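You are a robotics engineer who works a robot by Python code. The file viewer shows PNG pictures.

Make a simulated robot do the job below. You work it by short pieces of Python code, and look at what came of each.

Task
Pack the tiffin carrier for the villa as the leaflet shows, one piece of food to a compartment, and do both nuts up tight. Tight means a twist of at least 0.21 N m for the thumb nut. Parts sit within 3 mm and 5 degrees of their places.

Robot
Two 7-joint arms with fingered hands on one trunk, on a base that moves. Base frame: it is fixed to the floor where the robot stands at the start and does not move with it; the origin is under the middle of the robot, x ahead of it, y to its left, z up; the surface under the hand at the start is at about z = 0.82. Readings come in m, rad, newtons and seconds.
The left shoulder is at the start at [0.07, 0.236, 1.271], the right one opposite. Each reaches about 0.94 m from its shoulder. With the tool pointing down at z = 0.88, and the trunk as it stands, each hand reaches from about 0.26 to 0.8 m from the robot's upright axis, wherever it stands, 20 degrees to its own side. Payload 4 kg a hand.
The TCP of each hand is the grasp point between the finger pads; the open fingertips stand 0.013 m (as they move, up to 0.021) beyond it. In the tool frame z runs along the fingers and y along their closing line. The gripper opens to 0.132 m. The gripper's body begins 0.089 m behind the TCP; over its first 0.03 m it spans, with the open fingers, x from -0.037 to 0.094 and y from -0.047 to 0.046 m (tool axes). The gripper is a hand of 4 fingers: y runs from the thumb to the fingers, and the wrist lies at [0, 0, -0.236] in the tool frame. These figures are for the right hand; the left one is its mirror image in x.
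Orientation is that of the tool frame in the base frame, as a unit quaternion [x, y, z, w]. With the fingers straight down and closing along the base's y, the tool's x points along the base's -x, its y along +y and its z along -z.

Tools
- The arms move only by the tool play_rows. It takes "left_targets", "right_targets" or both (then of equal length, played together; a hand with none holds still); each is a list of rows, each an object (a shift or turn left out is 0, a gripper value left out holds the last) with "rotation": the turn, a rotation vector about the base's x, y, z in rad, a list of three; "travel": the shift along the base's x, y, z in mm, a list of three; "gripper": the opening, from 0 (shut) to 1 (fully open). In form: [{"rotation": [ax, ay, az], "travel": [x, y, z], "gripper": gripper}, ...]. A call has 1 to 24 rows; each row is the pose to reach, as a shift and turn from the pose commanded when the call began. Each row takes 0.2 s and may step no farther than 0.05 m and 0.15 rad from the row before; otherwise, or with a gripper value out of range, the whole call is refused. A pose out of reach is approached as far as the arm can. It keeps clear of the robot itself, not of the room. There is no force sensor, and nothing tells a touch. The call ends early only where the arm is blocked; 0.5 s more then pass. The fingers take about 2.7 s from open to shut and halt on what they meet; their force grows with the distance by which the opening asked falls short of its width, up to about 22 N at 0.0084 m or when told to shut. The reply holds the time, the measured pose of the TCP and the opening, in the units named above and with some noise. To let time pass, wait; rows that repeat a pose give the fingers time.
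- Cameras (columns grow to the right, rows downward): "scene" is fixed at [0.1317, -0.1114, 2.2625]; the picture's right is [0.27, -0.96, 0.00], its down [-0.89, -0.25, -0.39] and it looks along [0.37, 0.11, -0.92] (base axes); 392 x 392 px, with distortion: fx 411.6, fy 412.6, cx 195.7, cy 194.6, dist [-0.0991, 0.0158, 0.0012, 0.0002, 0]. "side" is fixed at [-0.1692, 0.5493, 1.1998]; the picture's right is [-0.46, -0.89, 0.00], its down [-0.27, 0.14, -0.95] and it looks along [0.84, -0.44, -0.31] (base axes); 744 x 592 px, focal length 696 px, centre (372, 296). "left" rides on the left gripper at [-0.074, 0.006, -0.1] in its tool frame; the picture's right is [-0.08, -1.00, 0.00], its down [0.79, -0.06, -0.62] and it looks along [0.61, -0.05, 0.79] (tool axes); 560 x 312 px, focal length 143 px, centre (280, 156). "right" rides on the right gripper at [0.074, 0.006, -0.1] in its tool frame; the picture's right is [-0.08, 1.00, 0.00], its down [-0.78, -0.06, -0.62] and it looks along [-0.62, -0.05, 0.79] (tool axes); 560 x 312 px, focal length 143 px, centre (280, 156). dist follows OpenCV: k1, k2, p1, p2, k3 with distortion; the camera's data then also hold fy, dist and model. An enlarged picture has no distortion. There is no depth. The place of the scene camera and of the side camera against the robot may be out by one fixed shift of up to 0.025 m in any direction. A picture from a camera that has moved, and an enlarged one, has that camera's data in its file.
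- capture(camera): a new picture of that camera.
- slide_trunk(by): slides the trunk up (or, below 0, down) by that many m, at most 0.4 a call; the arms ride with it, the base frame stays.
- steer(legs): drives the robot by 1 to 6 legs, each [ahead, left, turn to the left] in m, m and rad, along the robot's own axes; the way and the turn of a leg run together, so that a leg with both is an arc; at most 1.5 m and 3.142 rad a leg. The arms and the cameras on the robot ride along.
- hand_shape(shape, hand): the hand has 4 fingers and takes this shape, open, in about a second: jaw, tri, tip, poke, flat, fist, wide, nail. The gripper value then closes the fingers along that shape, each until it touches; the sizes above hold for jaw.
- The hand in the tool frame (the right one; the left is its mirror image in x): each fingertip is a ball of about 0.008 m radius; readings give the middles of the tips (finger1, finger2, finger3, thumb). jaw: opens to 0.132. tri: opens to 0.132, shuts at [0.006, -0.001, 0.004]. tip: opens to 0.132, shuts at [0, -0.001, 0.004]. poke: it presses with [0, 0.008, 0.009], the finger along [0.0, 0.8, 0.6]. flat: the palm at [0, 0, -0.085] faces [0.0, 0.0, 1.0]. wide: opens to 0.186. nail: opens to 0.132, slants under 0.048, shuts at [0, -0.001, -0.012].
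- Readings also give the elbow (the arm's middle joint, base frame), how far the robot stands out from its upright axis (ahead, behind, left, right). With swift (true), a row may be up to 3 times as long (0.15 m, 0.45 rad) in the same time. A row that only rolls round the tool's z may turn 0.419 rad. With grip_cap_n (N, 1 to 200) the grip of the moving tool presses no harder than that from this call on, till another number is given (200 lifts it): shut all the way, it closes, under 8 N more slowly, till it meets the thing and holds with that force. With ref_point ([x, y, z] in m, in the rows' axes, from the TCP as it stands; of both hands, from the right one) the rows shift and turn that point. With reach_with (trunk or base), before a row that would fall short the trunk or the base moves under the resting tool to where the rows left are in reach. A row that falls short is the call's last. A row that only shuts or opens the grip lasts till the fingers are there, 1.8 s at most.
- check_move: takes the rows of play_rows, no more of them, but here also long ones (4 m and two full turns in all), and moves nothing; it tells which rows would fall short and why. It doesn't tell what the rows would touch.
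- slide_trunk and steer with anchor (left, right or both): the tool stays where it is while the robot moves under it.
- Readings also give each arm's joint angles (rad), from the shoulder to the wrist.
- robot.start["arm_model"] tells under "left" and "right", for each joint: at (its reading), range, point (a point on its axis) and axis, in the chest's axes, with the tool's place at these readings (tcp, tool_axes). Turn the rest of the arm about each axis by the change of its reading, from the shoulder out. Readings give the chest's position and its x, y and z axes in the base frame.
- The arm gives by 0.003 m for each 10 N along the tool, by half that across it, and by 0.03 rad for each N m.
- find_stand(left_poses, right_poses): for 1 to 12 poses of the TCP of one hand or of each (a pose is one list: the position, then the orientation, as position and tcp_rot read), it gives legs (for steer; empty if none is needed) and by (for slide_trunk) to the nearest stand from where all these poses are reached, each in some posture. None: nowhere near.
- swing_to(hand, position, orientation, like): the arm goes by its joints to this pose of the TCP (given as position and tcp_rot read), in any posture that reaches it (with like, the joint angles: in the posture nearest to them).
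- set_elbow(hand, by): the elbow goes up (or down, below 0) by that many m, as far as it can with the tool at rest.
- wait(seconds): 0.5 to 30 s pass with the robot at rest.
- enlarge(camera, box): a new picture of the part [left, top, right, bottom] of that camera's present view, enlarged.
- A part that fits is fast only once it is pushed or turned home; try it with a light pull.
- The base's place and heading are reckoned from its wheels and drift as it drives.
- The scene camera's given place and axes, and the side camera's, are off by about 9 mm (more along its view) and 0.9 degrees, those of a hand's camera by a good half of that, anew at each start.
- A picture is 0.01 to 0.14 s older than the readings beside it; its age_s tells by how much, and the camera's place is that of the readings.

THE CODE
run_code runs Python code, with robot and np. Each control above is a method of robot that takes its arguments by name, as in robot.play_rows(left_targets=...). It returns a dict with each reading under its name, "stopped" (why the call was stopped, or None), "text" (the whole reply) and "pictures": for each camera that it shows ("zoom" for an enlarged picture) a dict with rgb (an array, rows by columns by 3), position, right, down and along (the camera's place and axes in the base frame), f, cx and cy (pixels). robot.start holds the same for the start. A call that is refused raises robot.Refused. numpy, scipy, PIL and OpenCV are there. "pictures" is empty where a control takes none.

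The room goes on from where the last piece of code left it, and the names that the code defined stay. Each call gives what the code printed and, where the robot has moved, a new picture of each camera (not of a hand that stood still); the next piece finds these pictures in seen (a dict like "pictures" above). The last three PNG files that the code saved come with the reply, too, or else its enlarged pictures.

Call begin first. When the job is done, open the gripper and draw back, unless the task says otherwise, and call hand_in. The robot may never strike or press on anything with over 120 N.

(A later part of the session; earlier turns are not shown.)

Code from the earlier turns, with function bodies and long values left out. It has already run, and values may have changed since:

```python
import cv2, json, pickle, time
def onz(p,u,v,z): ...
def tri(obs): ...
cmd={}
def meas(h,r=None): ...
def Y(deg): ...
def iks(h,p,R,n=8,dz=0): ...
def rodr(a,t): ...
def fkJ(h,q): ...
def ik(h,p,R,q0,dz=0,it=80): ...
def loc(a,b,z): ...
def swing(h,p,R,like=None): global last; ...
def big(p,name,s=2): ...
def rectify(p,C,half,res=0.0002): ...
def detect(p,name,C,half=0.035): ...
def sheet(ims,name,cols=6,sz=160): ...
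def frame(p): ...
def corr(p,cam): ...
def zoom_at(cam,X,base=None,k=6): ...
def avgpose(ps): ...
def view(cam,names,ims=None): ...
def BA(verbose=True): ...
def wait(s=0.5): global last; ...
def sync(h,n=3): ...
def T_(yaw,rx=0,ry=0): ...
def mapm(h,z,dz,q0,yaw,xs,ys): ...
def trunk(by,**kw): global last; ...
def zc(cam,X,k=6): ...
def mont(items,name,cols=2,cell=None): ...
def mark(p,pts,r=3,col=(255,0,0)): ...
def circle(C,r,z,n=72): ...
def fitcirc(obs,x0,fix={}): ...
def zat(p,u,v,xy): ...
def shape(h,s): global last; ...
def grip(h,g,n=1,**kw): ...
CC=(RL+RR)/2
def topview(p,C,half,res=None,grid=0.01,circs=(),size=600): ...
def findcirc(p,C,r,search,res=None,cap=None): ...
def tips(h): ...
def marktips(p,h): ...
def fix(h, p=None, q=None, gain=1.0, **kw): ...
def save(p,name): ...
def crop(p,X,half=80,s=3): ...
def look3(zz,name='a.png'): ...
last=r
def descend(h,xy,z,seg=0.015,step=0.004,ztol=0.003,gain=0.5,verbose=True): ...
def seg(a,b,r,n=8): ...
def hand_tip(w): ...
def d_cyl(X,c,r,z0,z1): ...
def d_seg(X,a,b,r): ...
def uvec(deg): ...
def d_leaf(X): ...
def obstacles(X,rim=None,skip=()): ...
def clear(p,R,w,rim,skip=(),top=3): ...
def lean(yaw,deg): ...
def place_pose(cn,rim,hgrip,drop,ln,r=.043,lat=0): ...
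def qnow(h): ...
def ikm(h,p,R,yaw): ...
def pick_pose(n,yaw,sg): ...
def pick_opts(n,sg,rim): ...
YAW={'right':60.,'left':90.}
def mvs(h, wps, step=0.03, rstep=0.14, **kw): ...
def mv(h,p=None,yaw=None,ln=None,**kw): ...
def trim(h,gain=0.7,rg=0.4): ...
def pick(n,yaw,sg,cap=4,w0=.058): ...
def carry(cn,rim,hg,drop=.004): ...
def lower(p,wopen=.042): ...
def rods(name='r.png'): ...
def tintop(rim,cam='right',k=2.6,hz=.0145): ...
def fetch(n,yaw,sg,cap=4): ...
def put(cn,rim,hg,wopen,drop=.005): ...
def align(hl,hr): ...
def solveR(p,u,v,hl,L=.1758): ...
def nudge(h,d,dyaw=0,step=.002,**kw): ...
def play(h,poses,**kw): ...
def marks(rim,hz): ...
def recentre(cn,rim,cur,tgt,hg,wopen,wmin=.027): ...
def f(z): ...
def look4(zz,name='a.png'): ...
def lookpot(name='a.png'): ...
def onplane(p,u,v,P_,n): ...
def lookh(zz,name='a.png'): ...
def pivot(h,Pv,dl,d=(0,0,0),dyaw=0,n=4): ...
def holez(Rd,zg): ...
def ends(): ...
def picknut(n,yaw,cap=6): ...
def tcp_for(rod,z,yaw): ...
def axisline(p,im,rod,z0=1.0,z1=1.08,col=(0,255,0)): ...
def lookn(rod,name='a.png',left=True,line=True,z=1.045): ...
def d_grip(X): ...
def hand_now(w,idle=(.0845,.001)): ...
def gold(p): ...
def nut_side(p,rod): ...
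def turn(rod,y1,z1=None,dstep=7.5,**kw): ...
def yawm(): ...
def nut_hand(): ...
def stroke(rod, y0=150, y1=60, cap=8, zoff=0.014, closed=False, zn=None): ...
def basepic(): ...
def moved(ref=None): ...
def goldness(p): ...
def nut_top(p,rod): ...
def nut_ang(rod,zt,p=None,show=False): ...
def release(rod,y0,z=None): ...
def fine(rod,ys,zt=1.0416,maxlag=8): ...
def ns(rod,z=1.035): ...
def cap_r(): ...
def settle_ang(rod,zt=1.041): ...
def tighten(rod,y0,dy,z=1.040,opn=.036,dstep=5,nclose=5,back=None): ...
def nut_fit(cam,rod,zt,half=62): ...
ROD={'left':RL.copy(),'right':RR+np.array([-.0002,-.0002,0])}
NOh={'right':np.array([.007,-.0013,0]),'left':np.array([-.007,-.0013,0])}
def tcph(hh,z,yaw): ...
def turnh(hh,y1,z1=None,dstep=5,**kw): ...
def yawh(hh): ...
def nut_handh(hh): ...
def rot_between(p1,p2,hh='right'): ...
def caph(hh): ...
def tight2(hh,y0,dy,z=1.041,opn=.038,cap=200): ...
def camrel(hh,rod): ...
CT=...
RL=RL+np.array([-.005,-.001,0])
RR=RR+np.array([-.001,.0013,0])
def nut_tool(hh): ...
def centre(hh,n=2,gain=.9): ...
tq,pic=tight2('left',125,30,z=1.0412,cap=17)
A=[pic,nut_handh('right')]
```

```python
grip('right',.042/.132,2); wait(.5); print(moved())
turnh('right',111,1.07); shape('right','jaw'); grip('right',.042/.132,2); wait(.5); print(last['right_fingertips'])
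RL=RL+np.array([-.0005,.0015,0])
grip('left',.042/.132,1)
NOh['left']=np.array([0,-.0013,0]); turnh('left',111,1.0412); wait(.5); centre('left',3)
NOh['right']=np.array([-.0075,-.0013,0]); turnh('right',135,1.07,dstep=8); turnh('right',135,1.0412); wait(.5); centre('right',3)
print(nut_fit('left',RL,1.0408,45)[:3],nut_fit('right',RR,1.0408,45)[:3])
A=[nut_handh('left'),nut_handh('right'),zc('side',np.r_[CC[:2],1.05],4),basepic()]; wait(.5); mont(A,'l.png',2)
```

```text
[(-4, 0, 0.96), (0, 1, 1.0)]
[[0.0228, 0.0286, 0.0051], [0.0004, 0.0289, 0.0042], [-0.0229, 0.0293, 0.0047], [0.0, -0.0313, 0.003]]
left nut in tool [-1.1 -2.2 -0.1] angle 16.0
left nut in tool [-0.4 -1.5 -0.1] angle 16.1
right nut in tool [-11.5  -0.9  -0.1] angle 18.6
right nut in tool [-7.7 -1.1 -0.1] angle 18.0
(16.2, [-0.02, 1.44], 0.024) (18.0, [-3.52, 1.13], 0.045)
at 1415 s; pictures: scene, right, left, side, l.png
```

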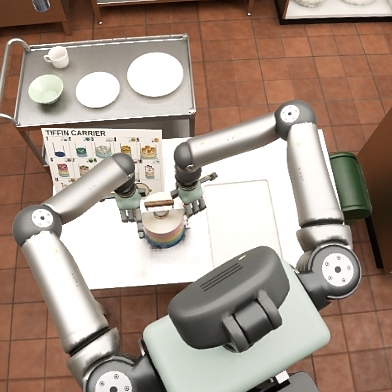

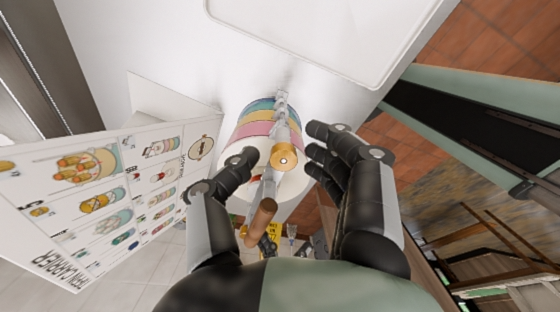

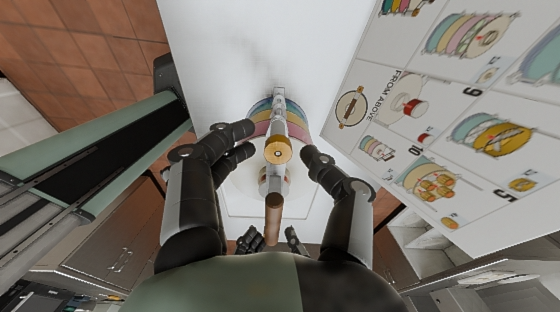

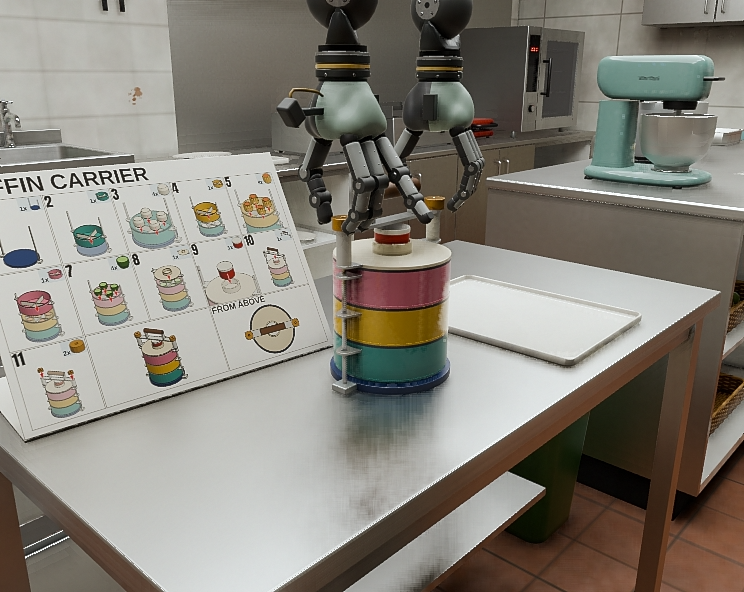

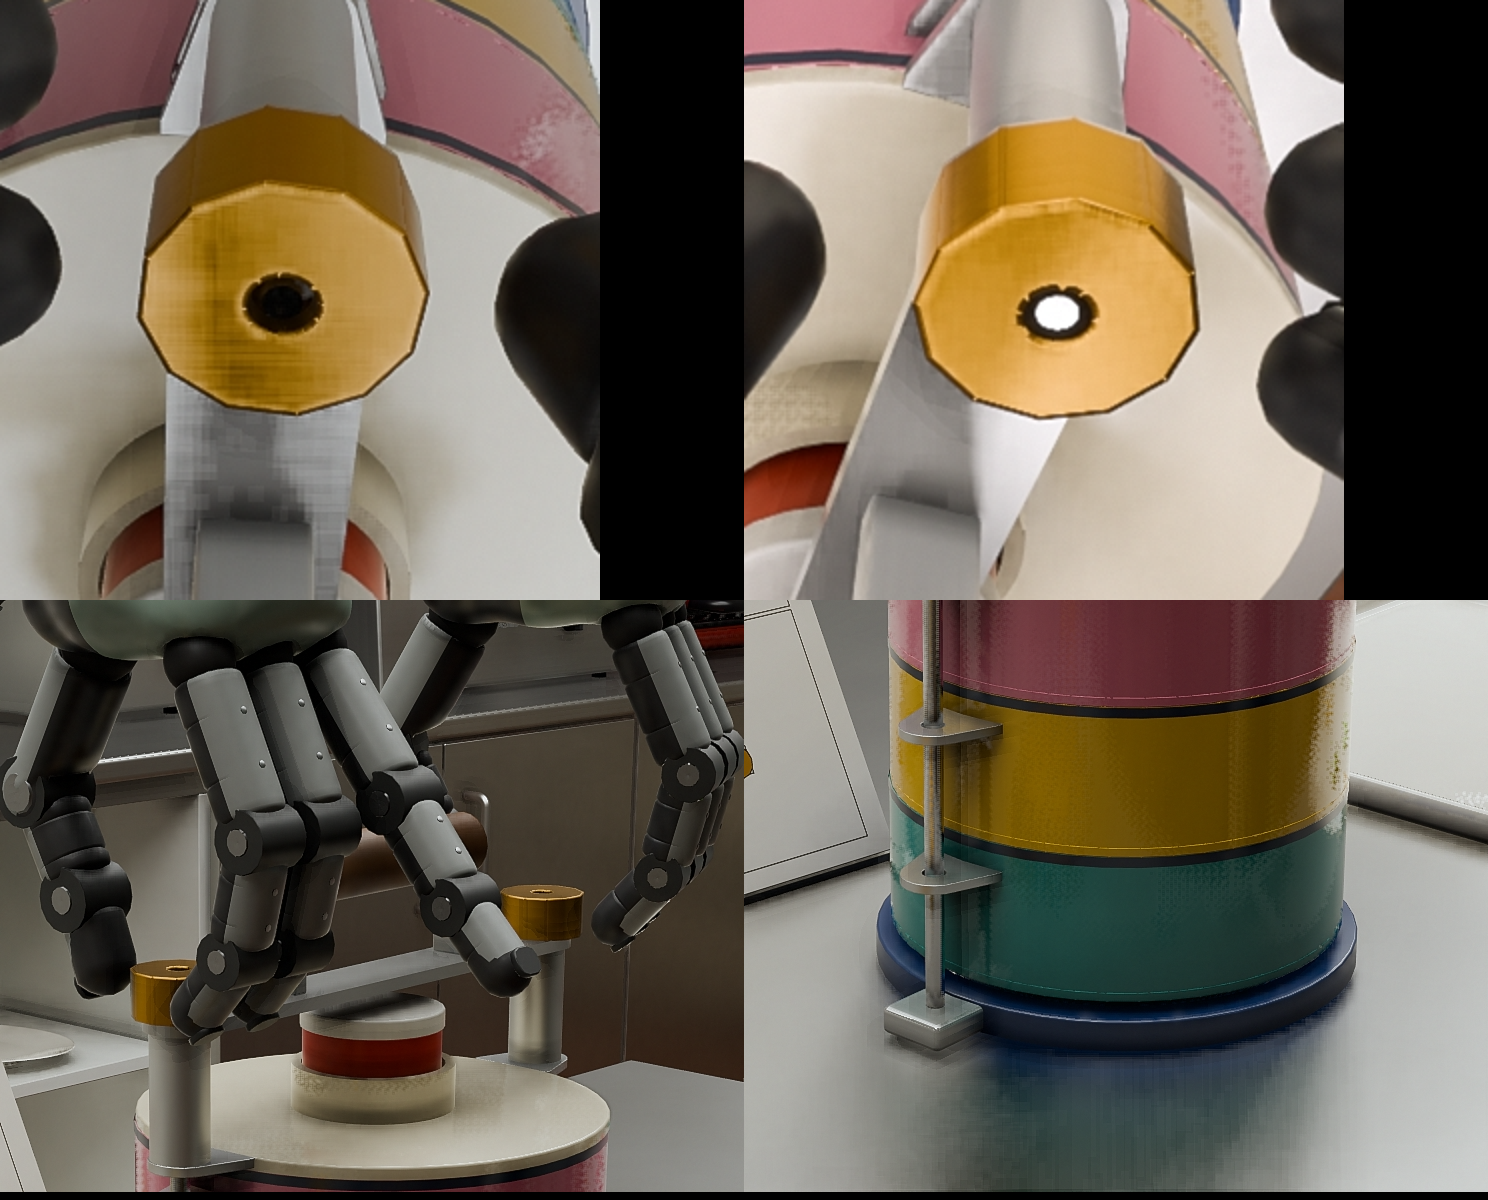

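```python
RR=RR+np.array([-.003,.001,0]); RL=RL+np.array([0,.001,0]); REF=basepic()
grip('left',.019/.132,3,grip_cap_n=200); wait(.5); print(last['left_grip_width'],last['left_fingertips'],moved())
tq,pic=tight2('right',135,25,z=1.0412,opn=.040)
print('left nut',nut_fit('left',RL,1.0408,45)[:3])
A=[nut_handh('left'),pic]; wait(.5); mont(A,'m.png',2)
```

```text
0.022 [[-0.0228, 0.0131, 0.0026], [0.0, 0.0199, 0.0046], [0.0233, 0.0783, 0.0042], [-0.0001, -0.0203, 0.0029]] [(0, 0, 1.0), (0, 0, 1.0)]
right tips [[0.0232, -0.0063, -0.0006], [-0.0003, 0.0177, 0.0053], [-0.023, 0.0071, 0.0046], [0.0003, -0.0135, 0.0016]] 
 steps [(-0.4, 0.2), (-1.6, 0.07), (-1.4, 0.62)] 
 nut turned -10.0 of 25 total -10.0 spring-back ([0.028, 0.064, -0.692], 0.235) j7 0.014 => 0.403 Nm (28.4, [-1.28, -1.57], 0.022) [(0, -1, 0.97), (3, 0, 1.0)]
left nut (14.7, [0.84, 0.03], 0.02)
at 1429 s; pictures: scene, right, left, side, m.png
```

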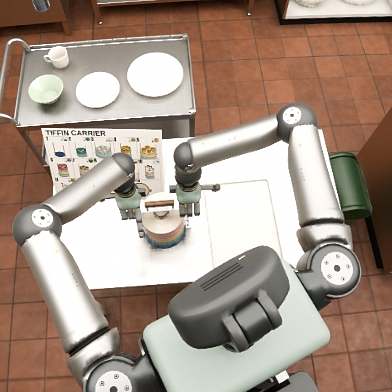

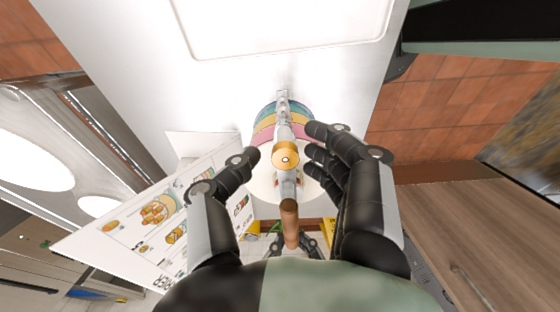

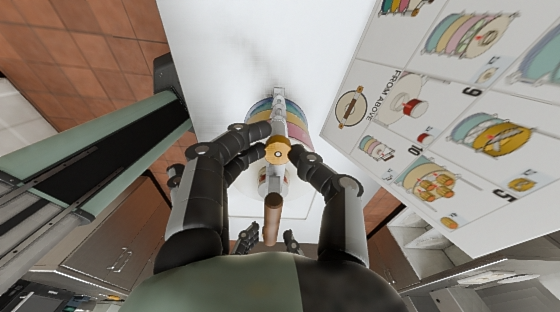

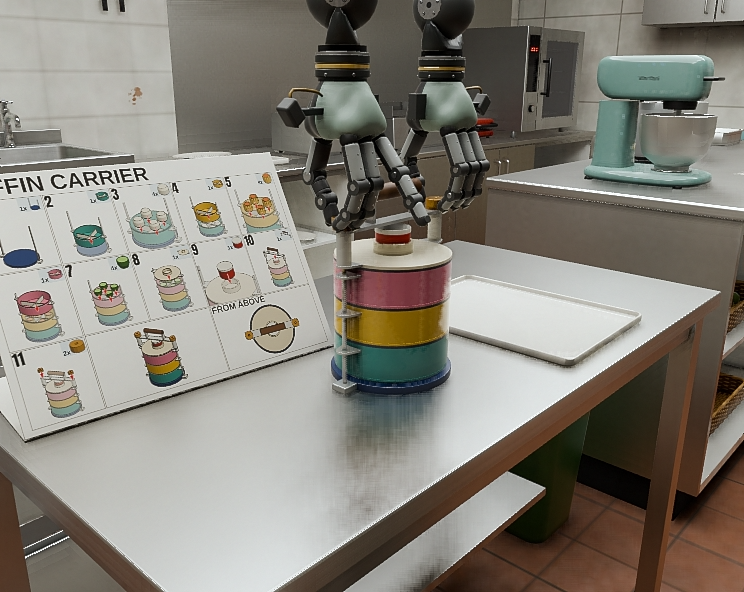

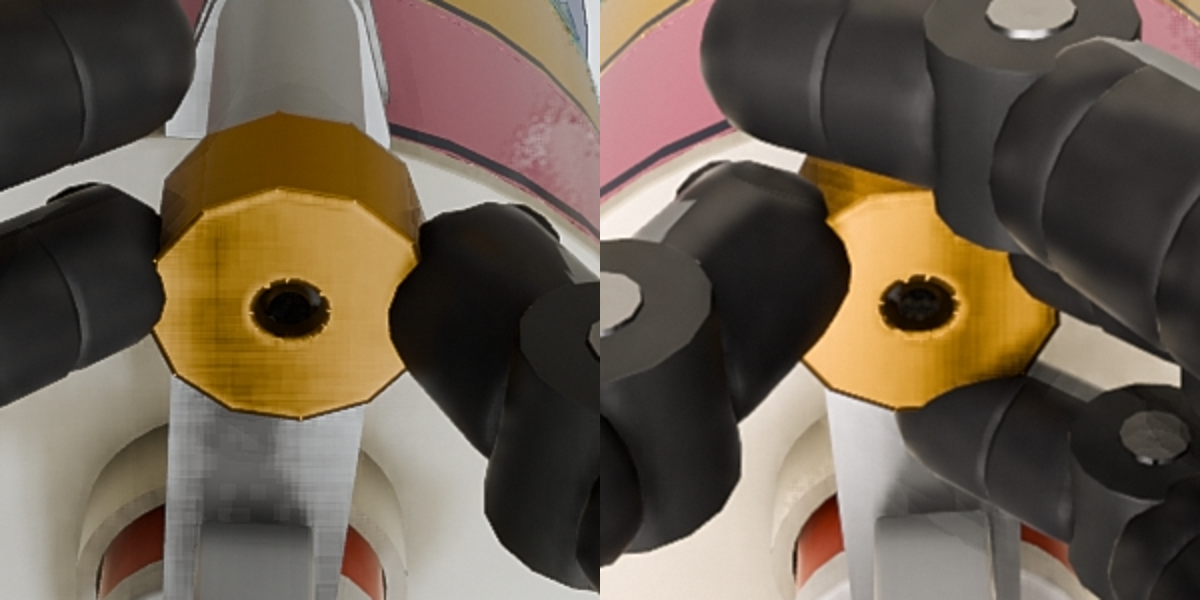

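```python
grip('left',.042/.132,2); wait(.5); print(moved())
RR=RR+np.array([-.001,-.0015,0])
grip('right',.042/.132,1)
NOh['right']=np.array([0,-.0013,0]); turnh('right',111,1.0412); wait(.5); aR=centre('right',3)
NOh['left']=np.array([-.0072,-.0013,0]); turnh('left',128,1.0412,dstep=8); wait(.5); aL=centre('left',3)
REF=basepic()
grip('right',.019/.132,3,grip_cap_n=200); wait(.5); print(last['right_grip_width'],last['right_fingertips'],moved())
tq,pic=tight2('left',128,22,z=1.0412,opn=.040)
print('right nut',nut_fit('right',RR,1.0408,45)[:3])
A=[pic,nut_handh('right')]; wait(.5); mont(A,'n.png',2)
```

```text
[(0, -1, 0.97), (3, 0, 1.0)]
right nut in tool [ 1.5  0.5 -0.1] angle 28.5
right nut in tool [ 0.3 -0.7 -0.1] angle 28.6
right nut in tool [ 0.8 -1.5 -0.1] angle 28.2
left nut in tool [-6.8 -2.1 -0.1] angle 14.4
left nut in tool [-6.9 -1.5 -0.1] angle 14.6
0.021 [[0.0235, 0.0161, 0.0037], [-0.0003, 0.0215, 0.0045], [-0.0226, 0.015, 0.0037], [-0.0001, -0.0199, 0.0033]] [(0, 0, 1.0), (0, 0, 1.0)]
carrier moved [(5, 11, 0.88), (-5, 0, 0.98)]
SHORT t=1450.5 left p=[0.5709 0.2058 1.0498] rpy=[  0.3   -0.78 105.94] w=0.0471 q=[ 1.758  0.12  -2.155  1.422 -1.051  0.257 -0.71 ] stop=None err [0.0004 0.0046 0.0086]
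Traceback (most recent call last):
  File "code147", line 26, in tight2
    grip(hh,opn/.132,1); wait(.5); p2=caph(hh); j2=last[hh+'_joint angles'][6]; f_=nut_fit(hh,rod,1.0408,45); a1=f_[0]
    ~~~~^^^^^^^^^^^^^^^
  File "code22", line 28, in grip
    r=play(h,[(cmd[h][0],cmd[h][1],g)]*n,verbose=False,**kw); return r
  File "code56", line 11, in play
    return _play(h,poses,**kw)
  File "code16", line 12, in play
    print('SHORT',brief(r,h),'err',p-cmd[h][0]); resync(r,[h]); raise Short(r['stopped'])
                                                                ^^^^^^^^^^^^^^^^^^^^^^^^^
Short: None
at 1451 s; pictures: scene, right, left, side, 3409_zoom.png, 3411_zoom.png, 3414_zoom.png
```

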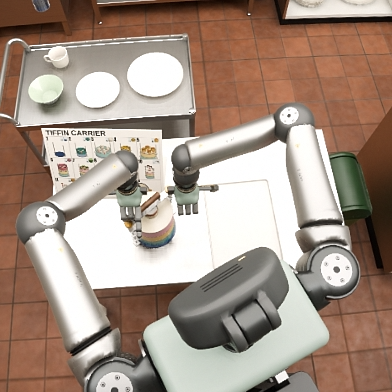

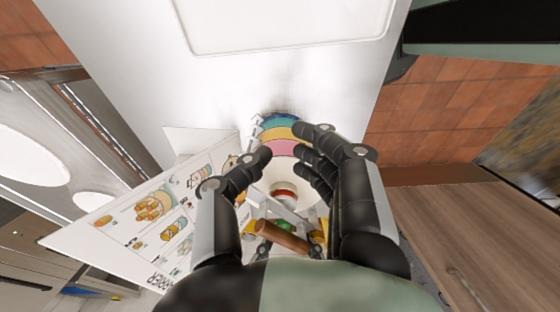

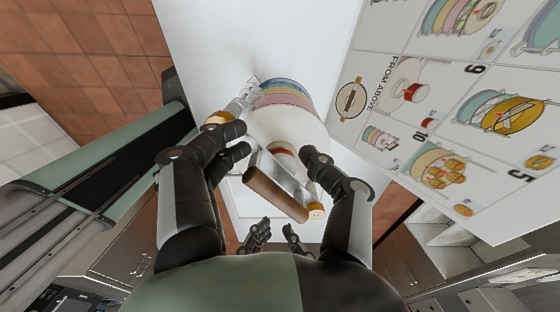

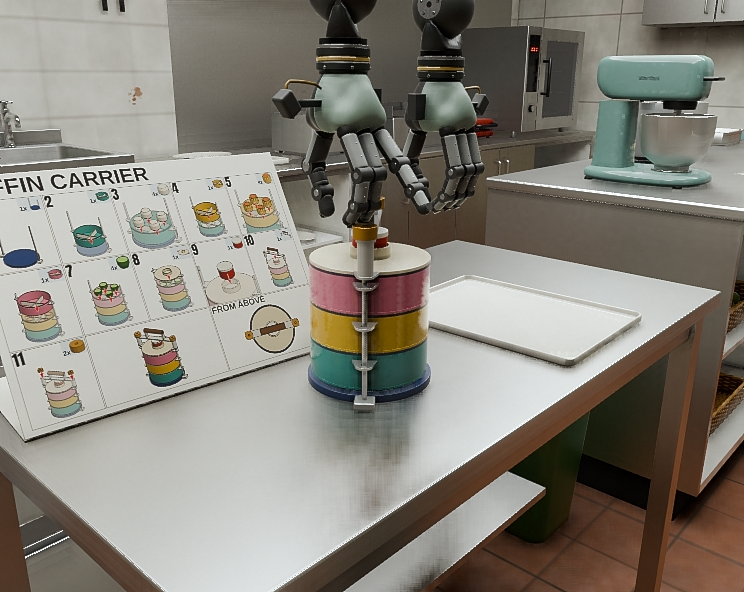

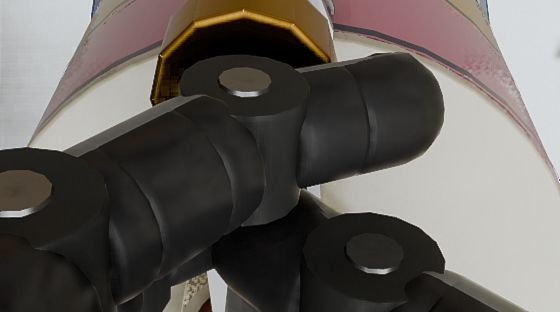

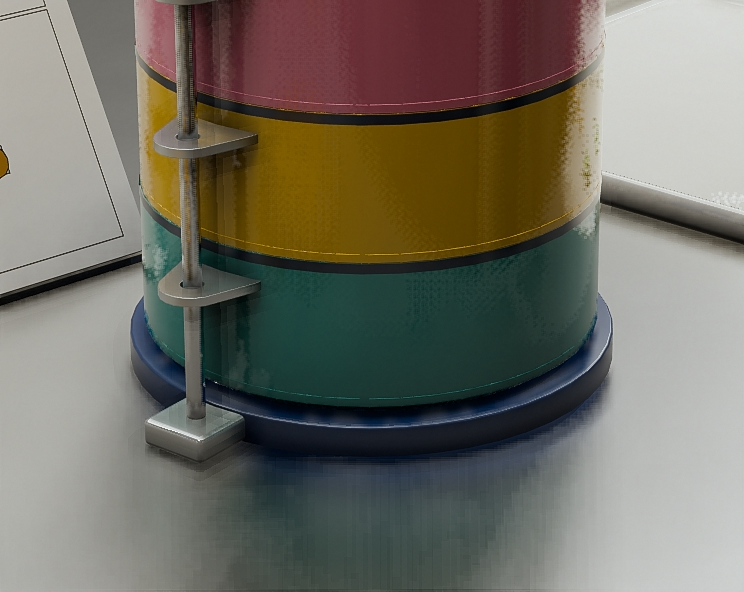

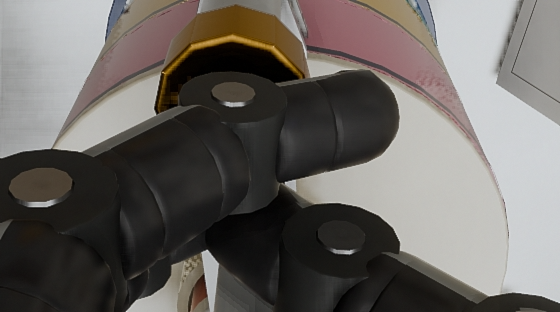

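```python
print(last['text'])
p=meas('left')[0]
A=[zc('side',p+[-.02,-.02,0],5),zc('left',p+[-.02,0,0],2.5),zc('scene',np.r_[p[:2],1.0],4),zc('right',p+[0,-.05,-.01],3)]
mont(A,'o.png',2)
```

```text
time: 1450.5
left_position: [0.5709, 0.2058, 1.0498]
left_tcp_rot: [0.798, -0.602, -0.007, -0.002]
left_grip_width: 0.0471
left_shape: tri
left_fingertips: [[-0.0236, 0.0364, 0.004], [0.0003, 0.0318, 0.0043], [0.0236, 0.1033, -0.0125], [0.0003, -0.0298, 0.0037]]
left_joint angles: [1.758, 0.12, -2.155, 1.422, -1.051, 0.257, -0.71]
left_elbow: [0.3237, 0.2598, 1.4923]
right_position: [0.6283, 0.0434, 1.0388]
right_tcp_rot: [0.824, -0.567, 0.0, -0.003]
right_grip_width: 0.0186
right_shape: jaw
right_fingertips: [[0.0226, 0.0175, 0.005], [-0.0002, 0.0173, 0.0056], [-0.0232, 0.0168, 0.0047], [0.0005, -0.0185, 0.0029]]
right_joint angles: [1.709, 0.426, -2.054, 1.792, -1.124, 0.023, 0.141]
right_elbow: [0.715, -0.202, 1.4714]
left joints allow a turn about the tool's z of: [2.443, -3.84]
trunk travel left (down, up): [-0.928, 0.012]
robot x, y, heading: [0.1782, -0.2026, 0.737]
stands out: [0.633, 0.288, 0.329, 0.43]
chest position: [0.1848, -0.2008, 1.4454]
chest axes: [[0.7423, 0.67, -0.0044], [-0.67, 0.7423, 0.0002], [0.0034, 0.0028, 1.0]]
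at 1452 s; pictures: o.png
```

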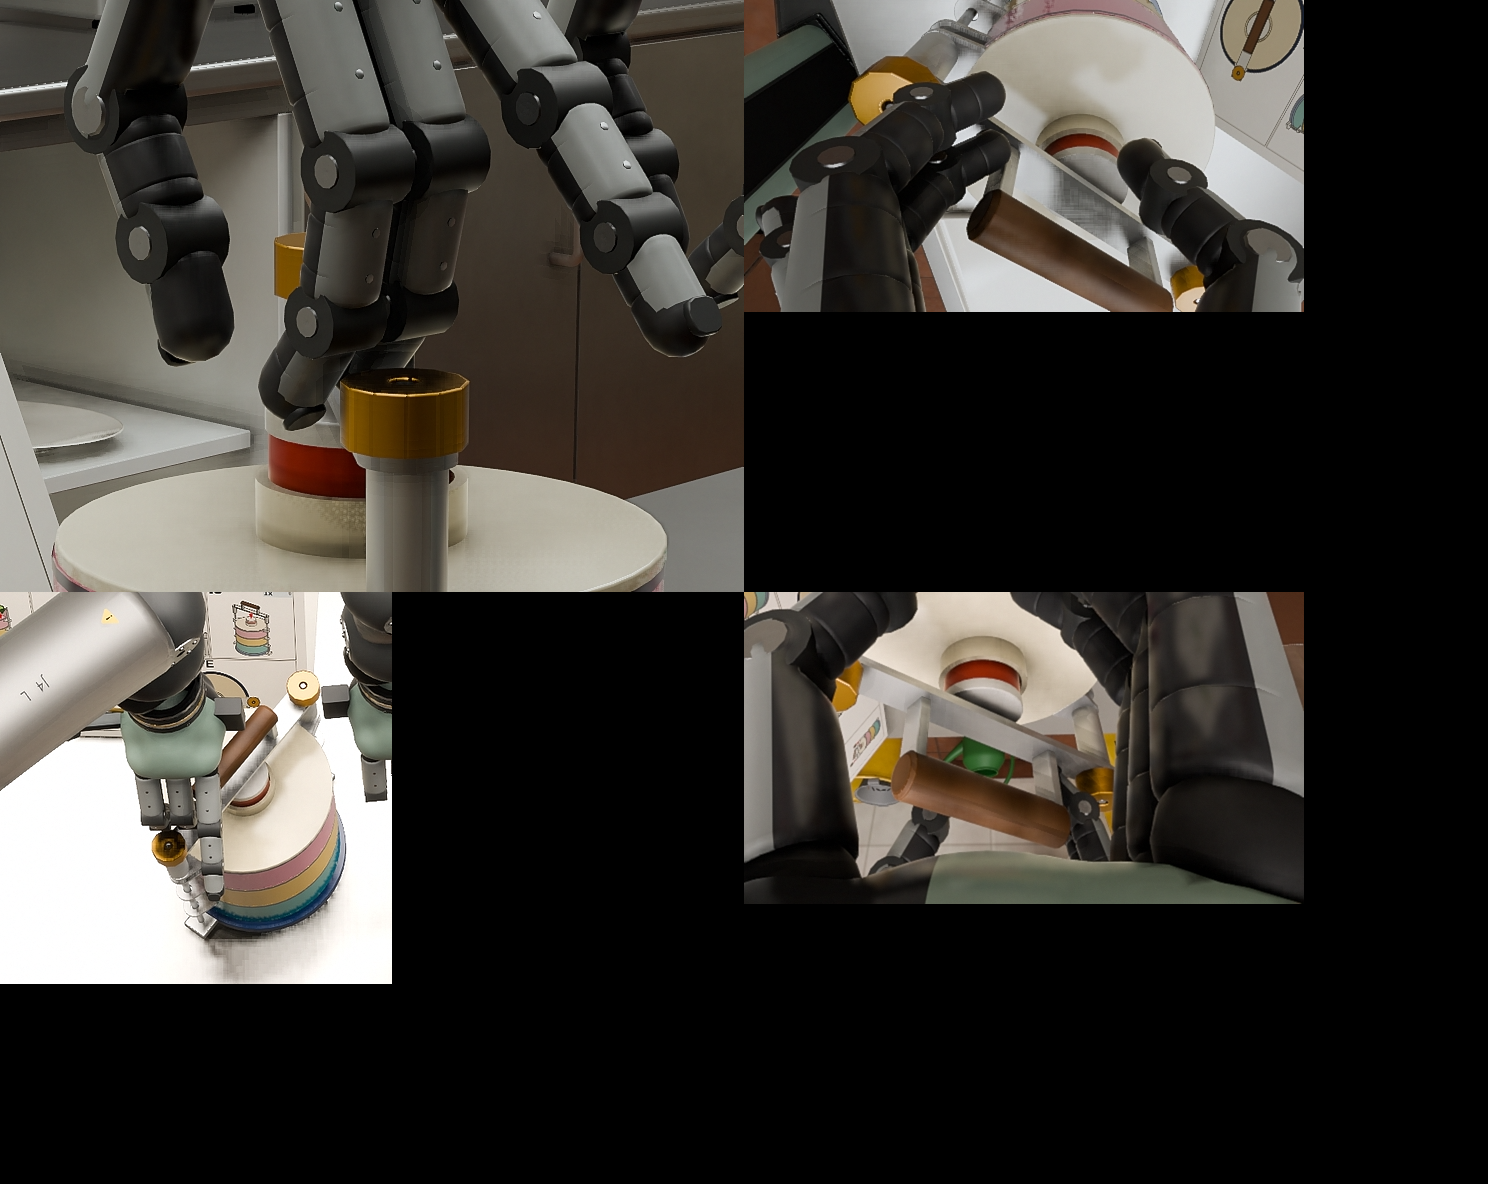

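```python
sd,lf,sc,rt=A
L1,e1=tri([(sd,405,381),(sc,170,846-592)]); print(L1,e1)
R1=onz(sc,303,686-592,1.0408); print(R1, onz(lf,1193-744,297,1.0408), onz(sc,170,846-592,1.0408))
ax=np.degrees(np.arctan2(*(L1-R1)[1::-1])); print('axis',ax,'len',np.linalg.norm((L1-R1)[:2]),'centre',(L1+R1)/2,'shift',((L1+R1)/2)[:2]-CC[:2])
P,Q=meas('left'); T=P+Q.apply(np.array(last['left_fingertips'])); u=(R1-L1); u[2]=0; u/=np.linalg.norm(u); v=np.array([-u[1],u[0],0])
for t in T: print(np.round([(t-L1)@u*1000,(t-L1)@v*1000,t[2]*1000],1))
P,Q=meas('right'); T=P+Q.apply(np.array(last['right_fingertips']))
for t in T: print('r',np.round([(t-L1)@u*1000,(t-L1)@v*1000,t[2]*1000],1))
```

```text
[0.5046 0.2009 1.0404] [np.float64(0.00046037189960654627), np.float64(0.0004603718996065449)]
[0.6675 0.138  1.0408] [0.6615 0.1409 1.0408] [0.5042 0.2004 1.0408]
axis 158.87035427194962 len 0.17462398268067683 centre [0.586  0.1694 1.0406] shift [-0.0152  0.0452]
[  16.8   25.4 1046.3]
[  34.9    9.1 1045.7]
[  -7.9  -52.7 1062.5]
[  84.    46.2 1045.9]
r [ 174.3 -130.8 1033.6]
r [ 159.2 -113.7 1033.1]
r [ 144.2  -96.3 1034.1]
r [ 186.3  -90.3 1036. ]
at 1452 s; pictures: none, as the robot has not moved
```

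```python
P,Q=meas('left')
YAW['left']=106; cmd['left']=(tcph('left',1.0412,106),Y(106)); print(cmd['left'][0],P)
REF=basepic()
mv('left',[P[0],P[1]-.001,1.051],step=.002,tol=.02); wait(.5); print(moved())
mv('left',[P[0]-.003,P[1]+.005,1.060],step=.002,tol=.02); print(moved())
mv('left',[P[0]-.006,P[1]+.010,1.085],step=.004); print(moved())
mv('left',[P[0]-.006,P[1]+.010,1.15],step=.015); print(moved())
mv('right',cmd['right'][0]+[0.01,-.02,.09],step=.015); wait(.5)
C1=(L1+R1)/2
A=[zc('side',np.r_[C1[:2],1.0],6),zc('scene',np.r_[C1[:2],1.0],6),zc('left',np.r_[C1[:2],1.0],4),zc('right',np.r_[C1[:2],1.0],4)]; wait(.5)
mont(A,'p.png',2)
```

```text
[0.5705 0.2012 1.0412] [0.5709 0.2058 1.0498]
t=1453.0 left p=[0.569  0.2056 1.0503] rpy=[  0.09   0.07 106.1 ] w=0.0405 q=[ 1.759  0.14  -2.149  1.443 -1.044  0.251 -0.709] stop=None err mm [-1.9  0.8 -0.7]
[(0, 0, 0.91), (0, 0, 0.92)]
t=1455.0 left p=[0.5663 0.2116 1.0586] rpy=[  0.25   0.05 106.1 ] w=0.0405 q=[ 1.777  0.155 -2.143  1.454 -1.052  0.262 -0.714] stop=None err mm [-1.6  0.8 -1.4]
[(2, 0, 0.84), (0, 0, 0.92)]
t=1456.8 left p=[0.5645 0.2167 1.0841] rpy=[  0.09   0.07 106.1 ] w=0.0405 q=[ 1.822  0.182 -2.124  1.487 -1.082  0.286 -0.716] stop=None err mm [-0.4  0.9 -0.9]
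[(2, 0, 0.84), (0, 0, 0.92)]
t=1458.2 left p=[0.564  0.2171 1.1501] rpy=[  0.09   0.07 106.1 ] w=0.0405 q=[ 1.93   0.206 -2.068  1.522 -1.166  0.37  -0.719] stop=None err mm [-0.9  1.3  0.1]
[(2, 0, 0.83), (0, 0, 0.92)]
t=1460.0 right p=[0.6382 0.021  1.1298] rpy=[ -0.44  -0.17 110.87] w=0.0193 q=[ 1.869  0.534 -1.967  1.923 -1.255  0.147  0.164] stop=None err mm [ 1.4 -1.1 -1.4]
at 1461 s; pictures: scene, right, left, side, p.png
```

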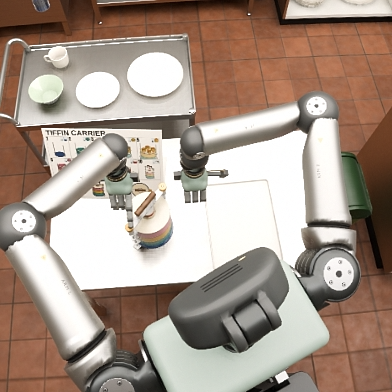

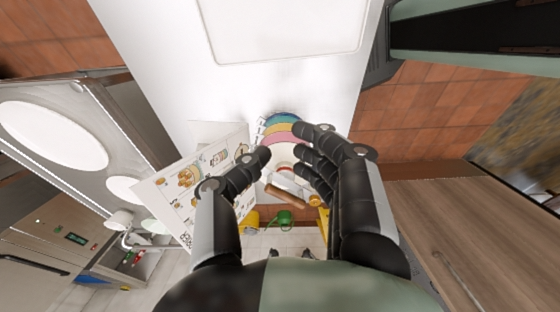

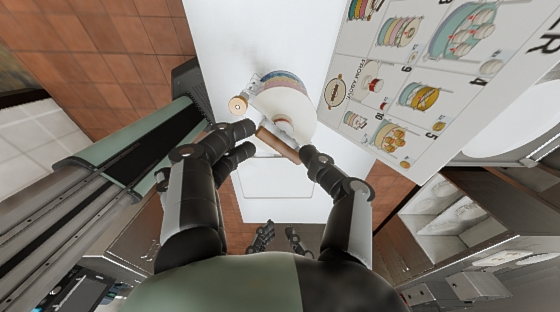

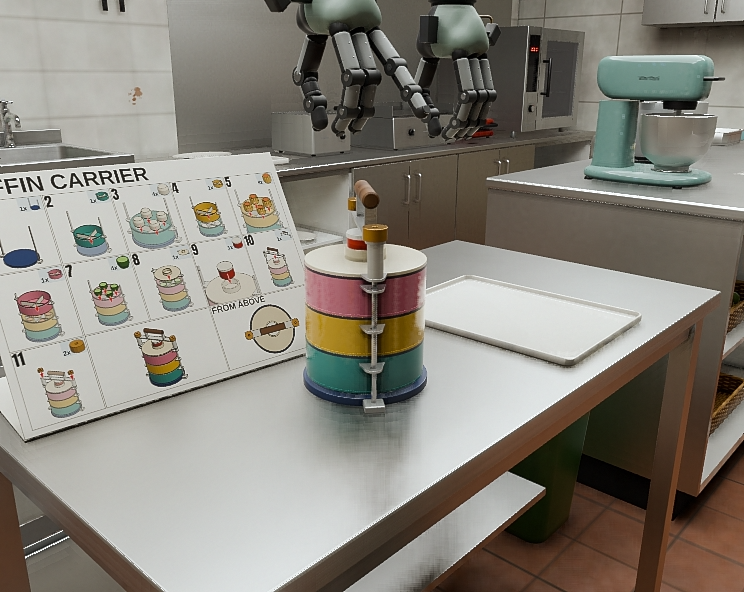

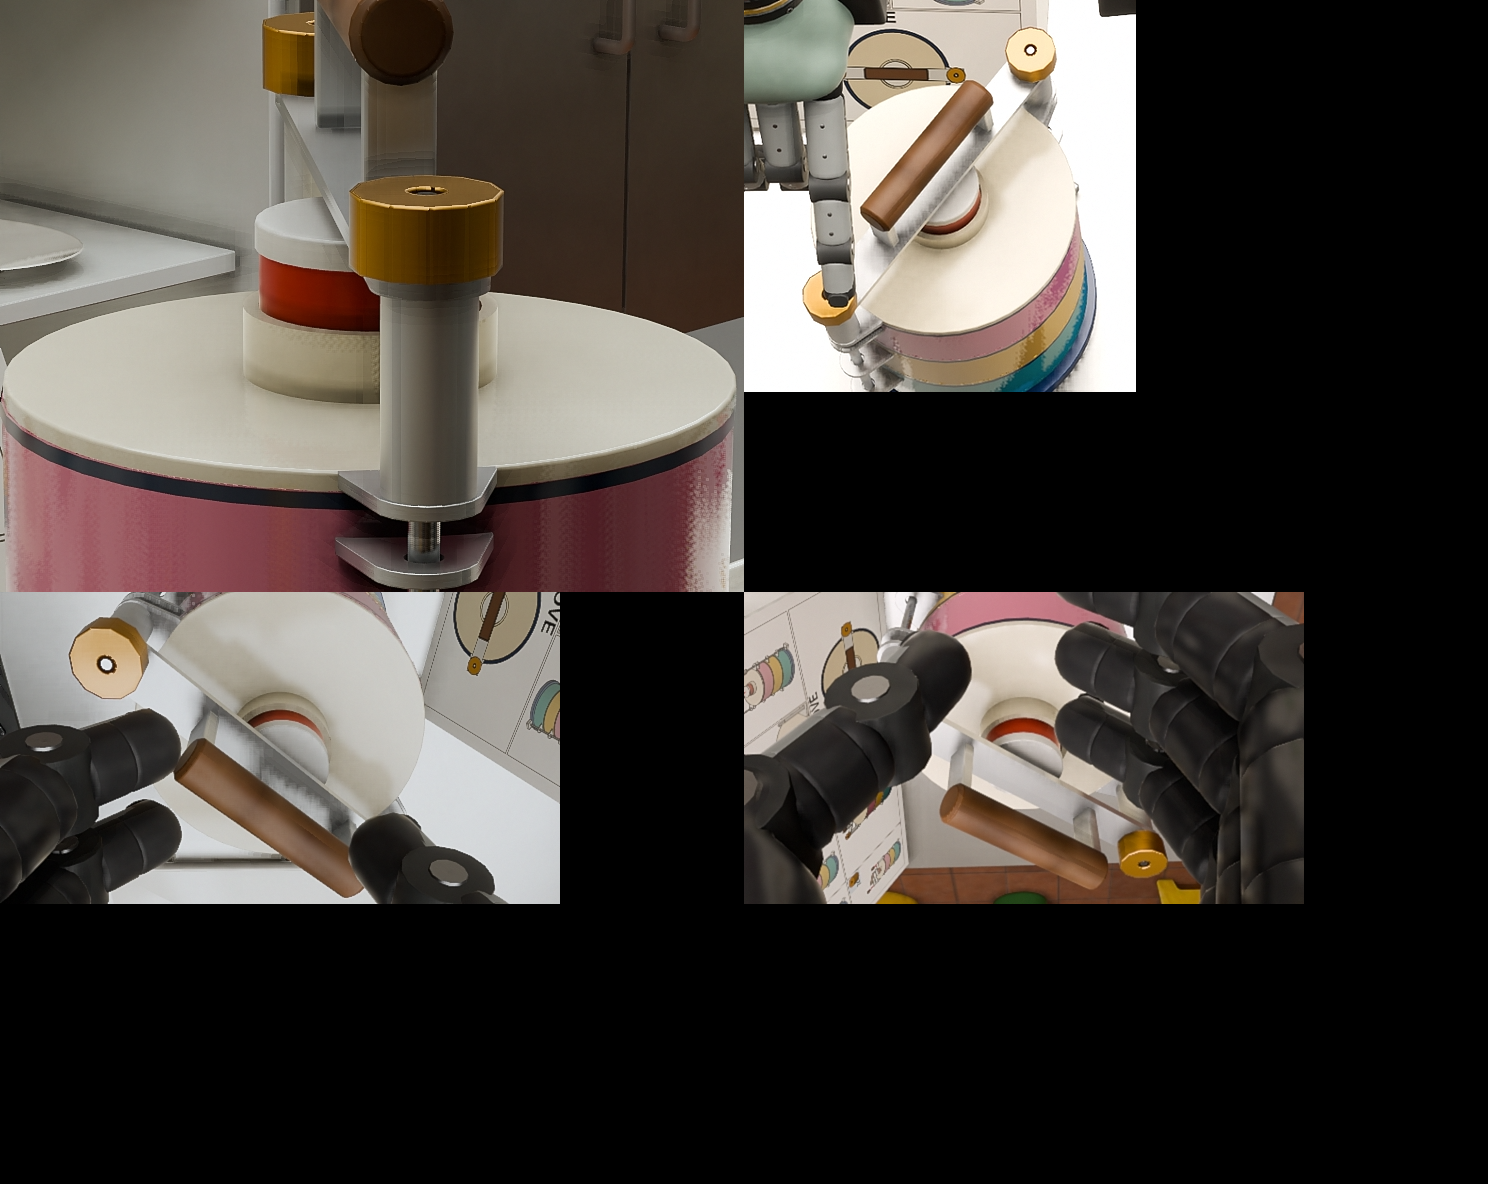

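```python
mv('left',[.50,.34,1.18],111,0,step=.02); grip('left',.9,2)
mv('right',[.66,-.04,1.13],111,0,step=.02); wait(.5)
sd=zc('side',np.r_[C1[:2],1.02],6); sc=zc('scene',np.r_[C1[:2],1.02],6); lf=zc('left',np.r_[C1[:2],1.02],4)
def goldblobs(p,minarea=300):
    im=np.asarray(p['rgb']).astype('uint8'); G=goldness(p); hsv=cv2.cvtColor(im,cv2.COLOR_RGB2HSV)
    m=((G>.1)&(hsv[...,0]>=14)&(hsv[...,0]<=28)).astype('uint8'); n,l,st,c=cv2.connectedComponentsWithStats(m); return [(st[i].tolist()) for i in range(1,n) if st[i,4]>minarea]
A=[topview(sc,np.r_[C1[:2],1.0408],.11,size=880),topview(lf,np.r_[C1[:2],1.0408],.11,size=880)]
mont(A,'q.png',2)
```

```text
t=1463.3 left p=[0.4997 0.3401 1.1801] rpy=[  0.06   0.32 111.1 ] w=0.0405 q=[ 2.007  0.449 -2.166  1.504 -1.196  0.417 -0.918] stop=None err mm [-0.3  0.1  0.1]
t=1466.7 right p=[ 0.6614 -0.0421  1.1271] rpy=[ -0.38  -0.26 110.94] w=0.0193 q=[ 1.901  0.719 -2.021  2.056 -1.251  0.103  0.098] stop=None err mm [ 1.4 -2.1 -2.9]
at 1467 s; pictures: scene, right, left, side, q.png
```

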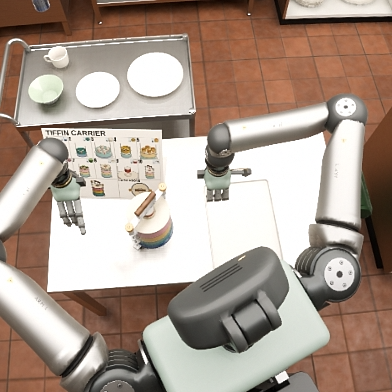

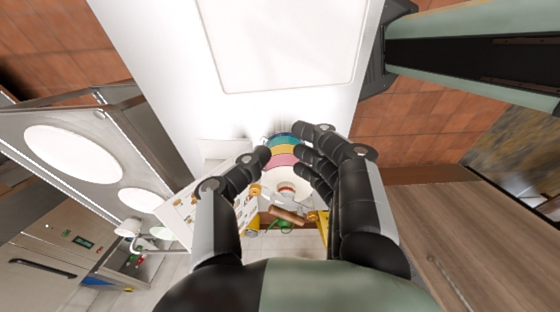

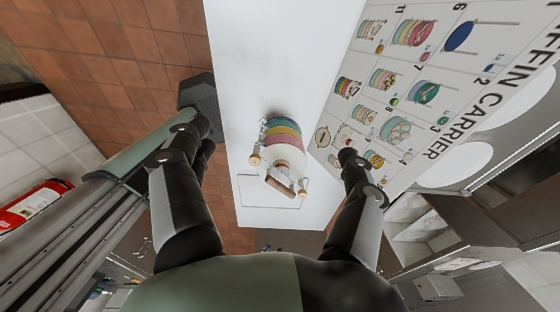

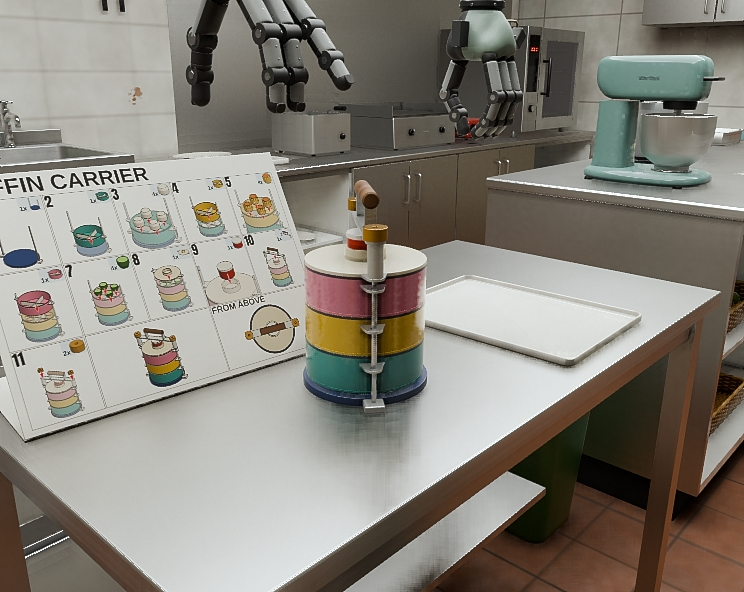

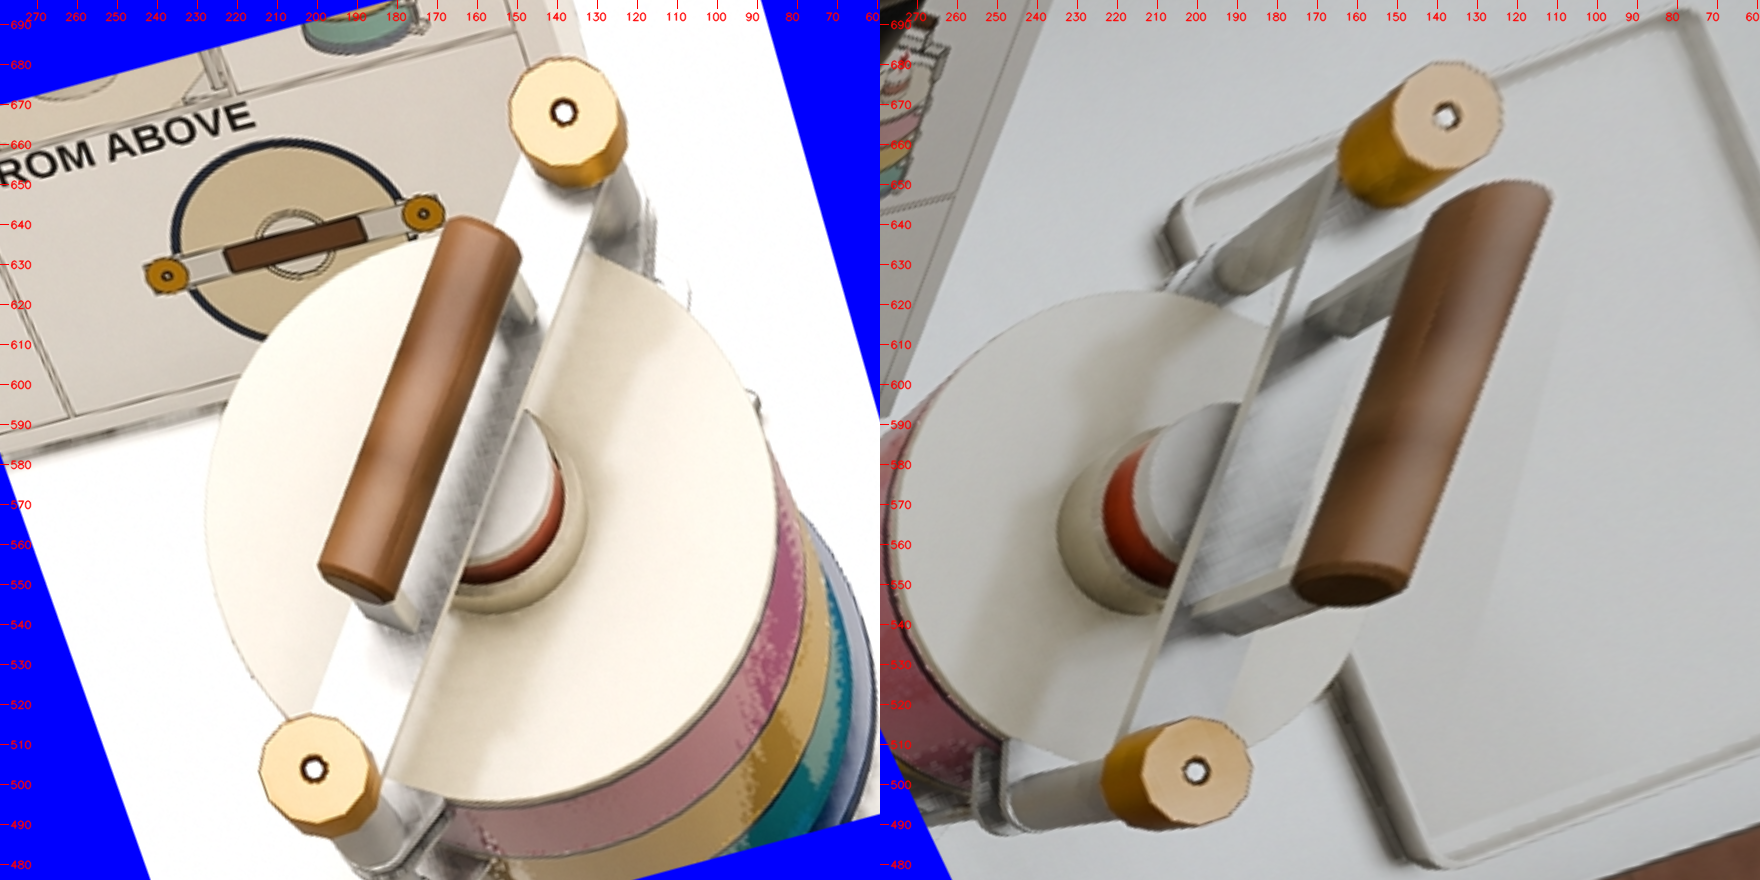

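```python
L1=np.array([.5036,.2007,1.0408]); R1=np.array([.6677,.1382,1.0408]); C1=(L1+R1)/2; ax=np.degrees(np.arctan2(*(L1-R1)[1::-1])); print(C1,ax)
grip('right',.05/.132,2)
def gpos(C,yaw,z): return np.r_[C[:2],z]-Y(yaw).apply([0,-.001,0])
mvs('right',[([.62,.08,1.14],135,0),(gpos(C1,ax,1.13),ax,0)],step=.02)
mv('right',gpos(C1,ax,1.095),step=.01); trim('right'); mv('right',gpos(C1,ax,1.075),step=.005); trim('right',.5); mv('right',gpos(C1,ax,1.062),step=.004); wait(.5)
A=[zc('side',np.r_[C1[:2],1.06],6),zc('right',np.r_[C1[:2],1.06],2.5),zc('left',np.r_[C1[:2],1.06],5)]; wait(.5); mont(A,'r.png',3)
```

```text
[0.5857 0.1694 1.0408] 159.14989783934536
t=1471.3 right p=[0.5838 0.1708 1.1281] rpy=[  0.13  -0.09 158.8 ] w=0.0491 q=[ 1.855  0.07  -2.021  1.449 -1.175  0.333 -0.656] stop=None err mm [-1.5  2.3 -1.9]
t=1473.1 right p=[0.5867 0.1683 1.0935] rpy=[  0.02  -0.11 158.68] w=0.0491 q=[ 1.794  0.063 -2.047  1.431 -1.136  0.283 -0.661] stop=None err mm [ 1.4 -0.2 -1.5]
t=1474.3 right p=[0.5849 0.1703 1.0746] rpy=[  0.15  -0.2  159.27] w=0.0491 q=[ 1.761  0.051 -2.065  1.408 -1.117  0.264 -0.675] stop=None err mm [-0.4  1.8 -0.4]
t=1475.4 right p=[0.5861 0.1687 1.0629] rpy=[  0.04  -0.23 159.27] w=0.0491 q=[ 1.758  0.042 -2.1    1.408 -1.079  0.265 -0.663] stop=None err mm [0.8 0.2 0.9]
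at 1476 s; pictures: scene, right, side
```

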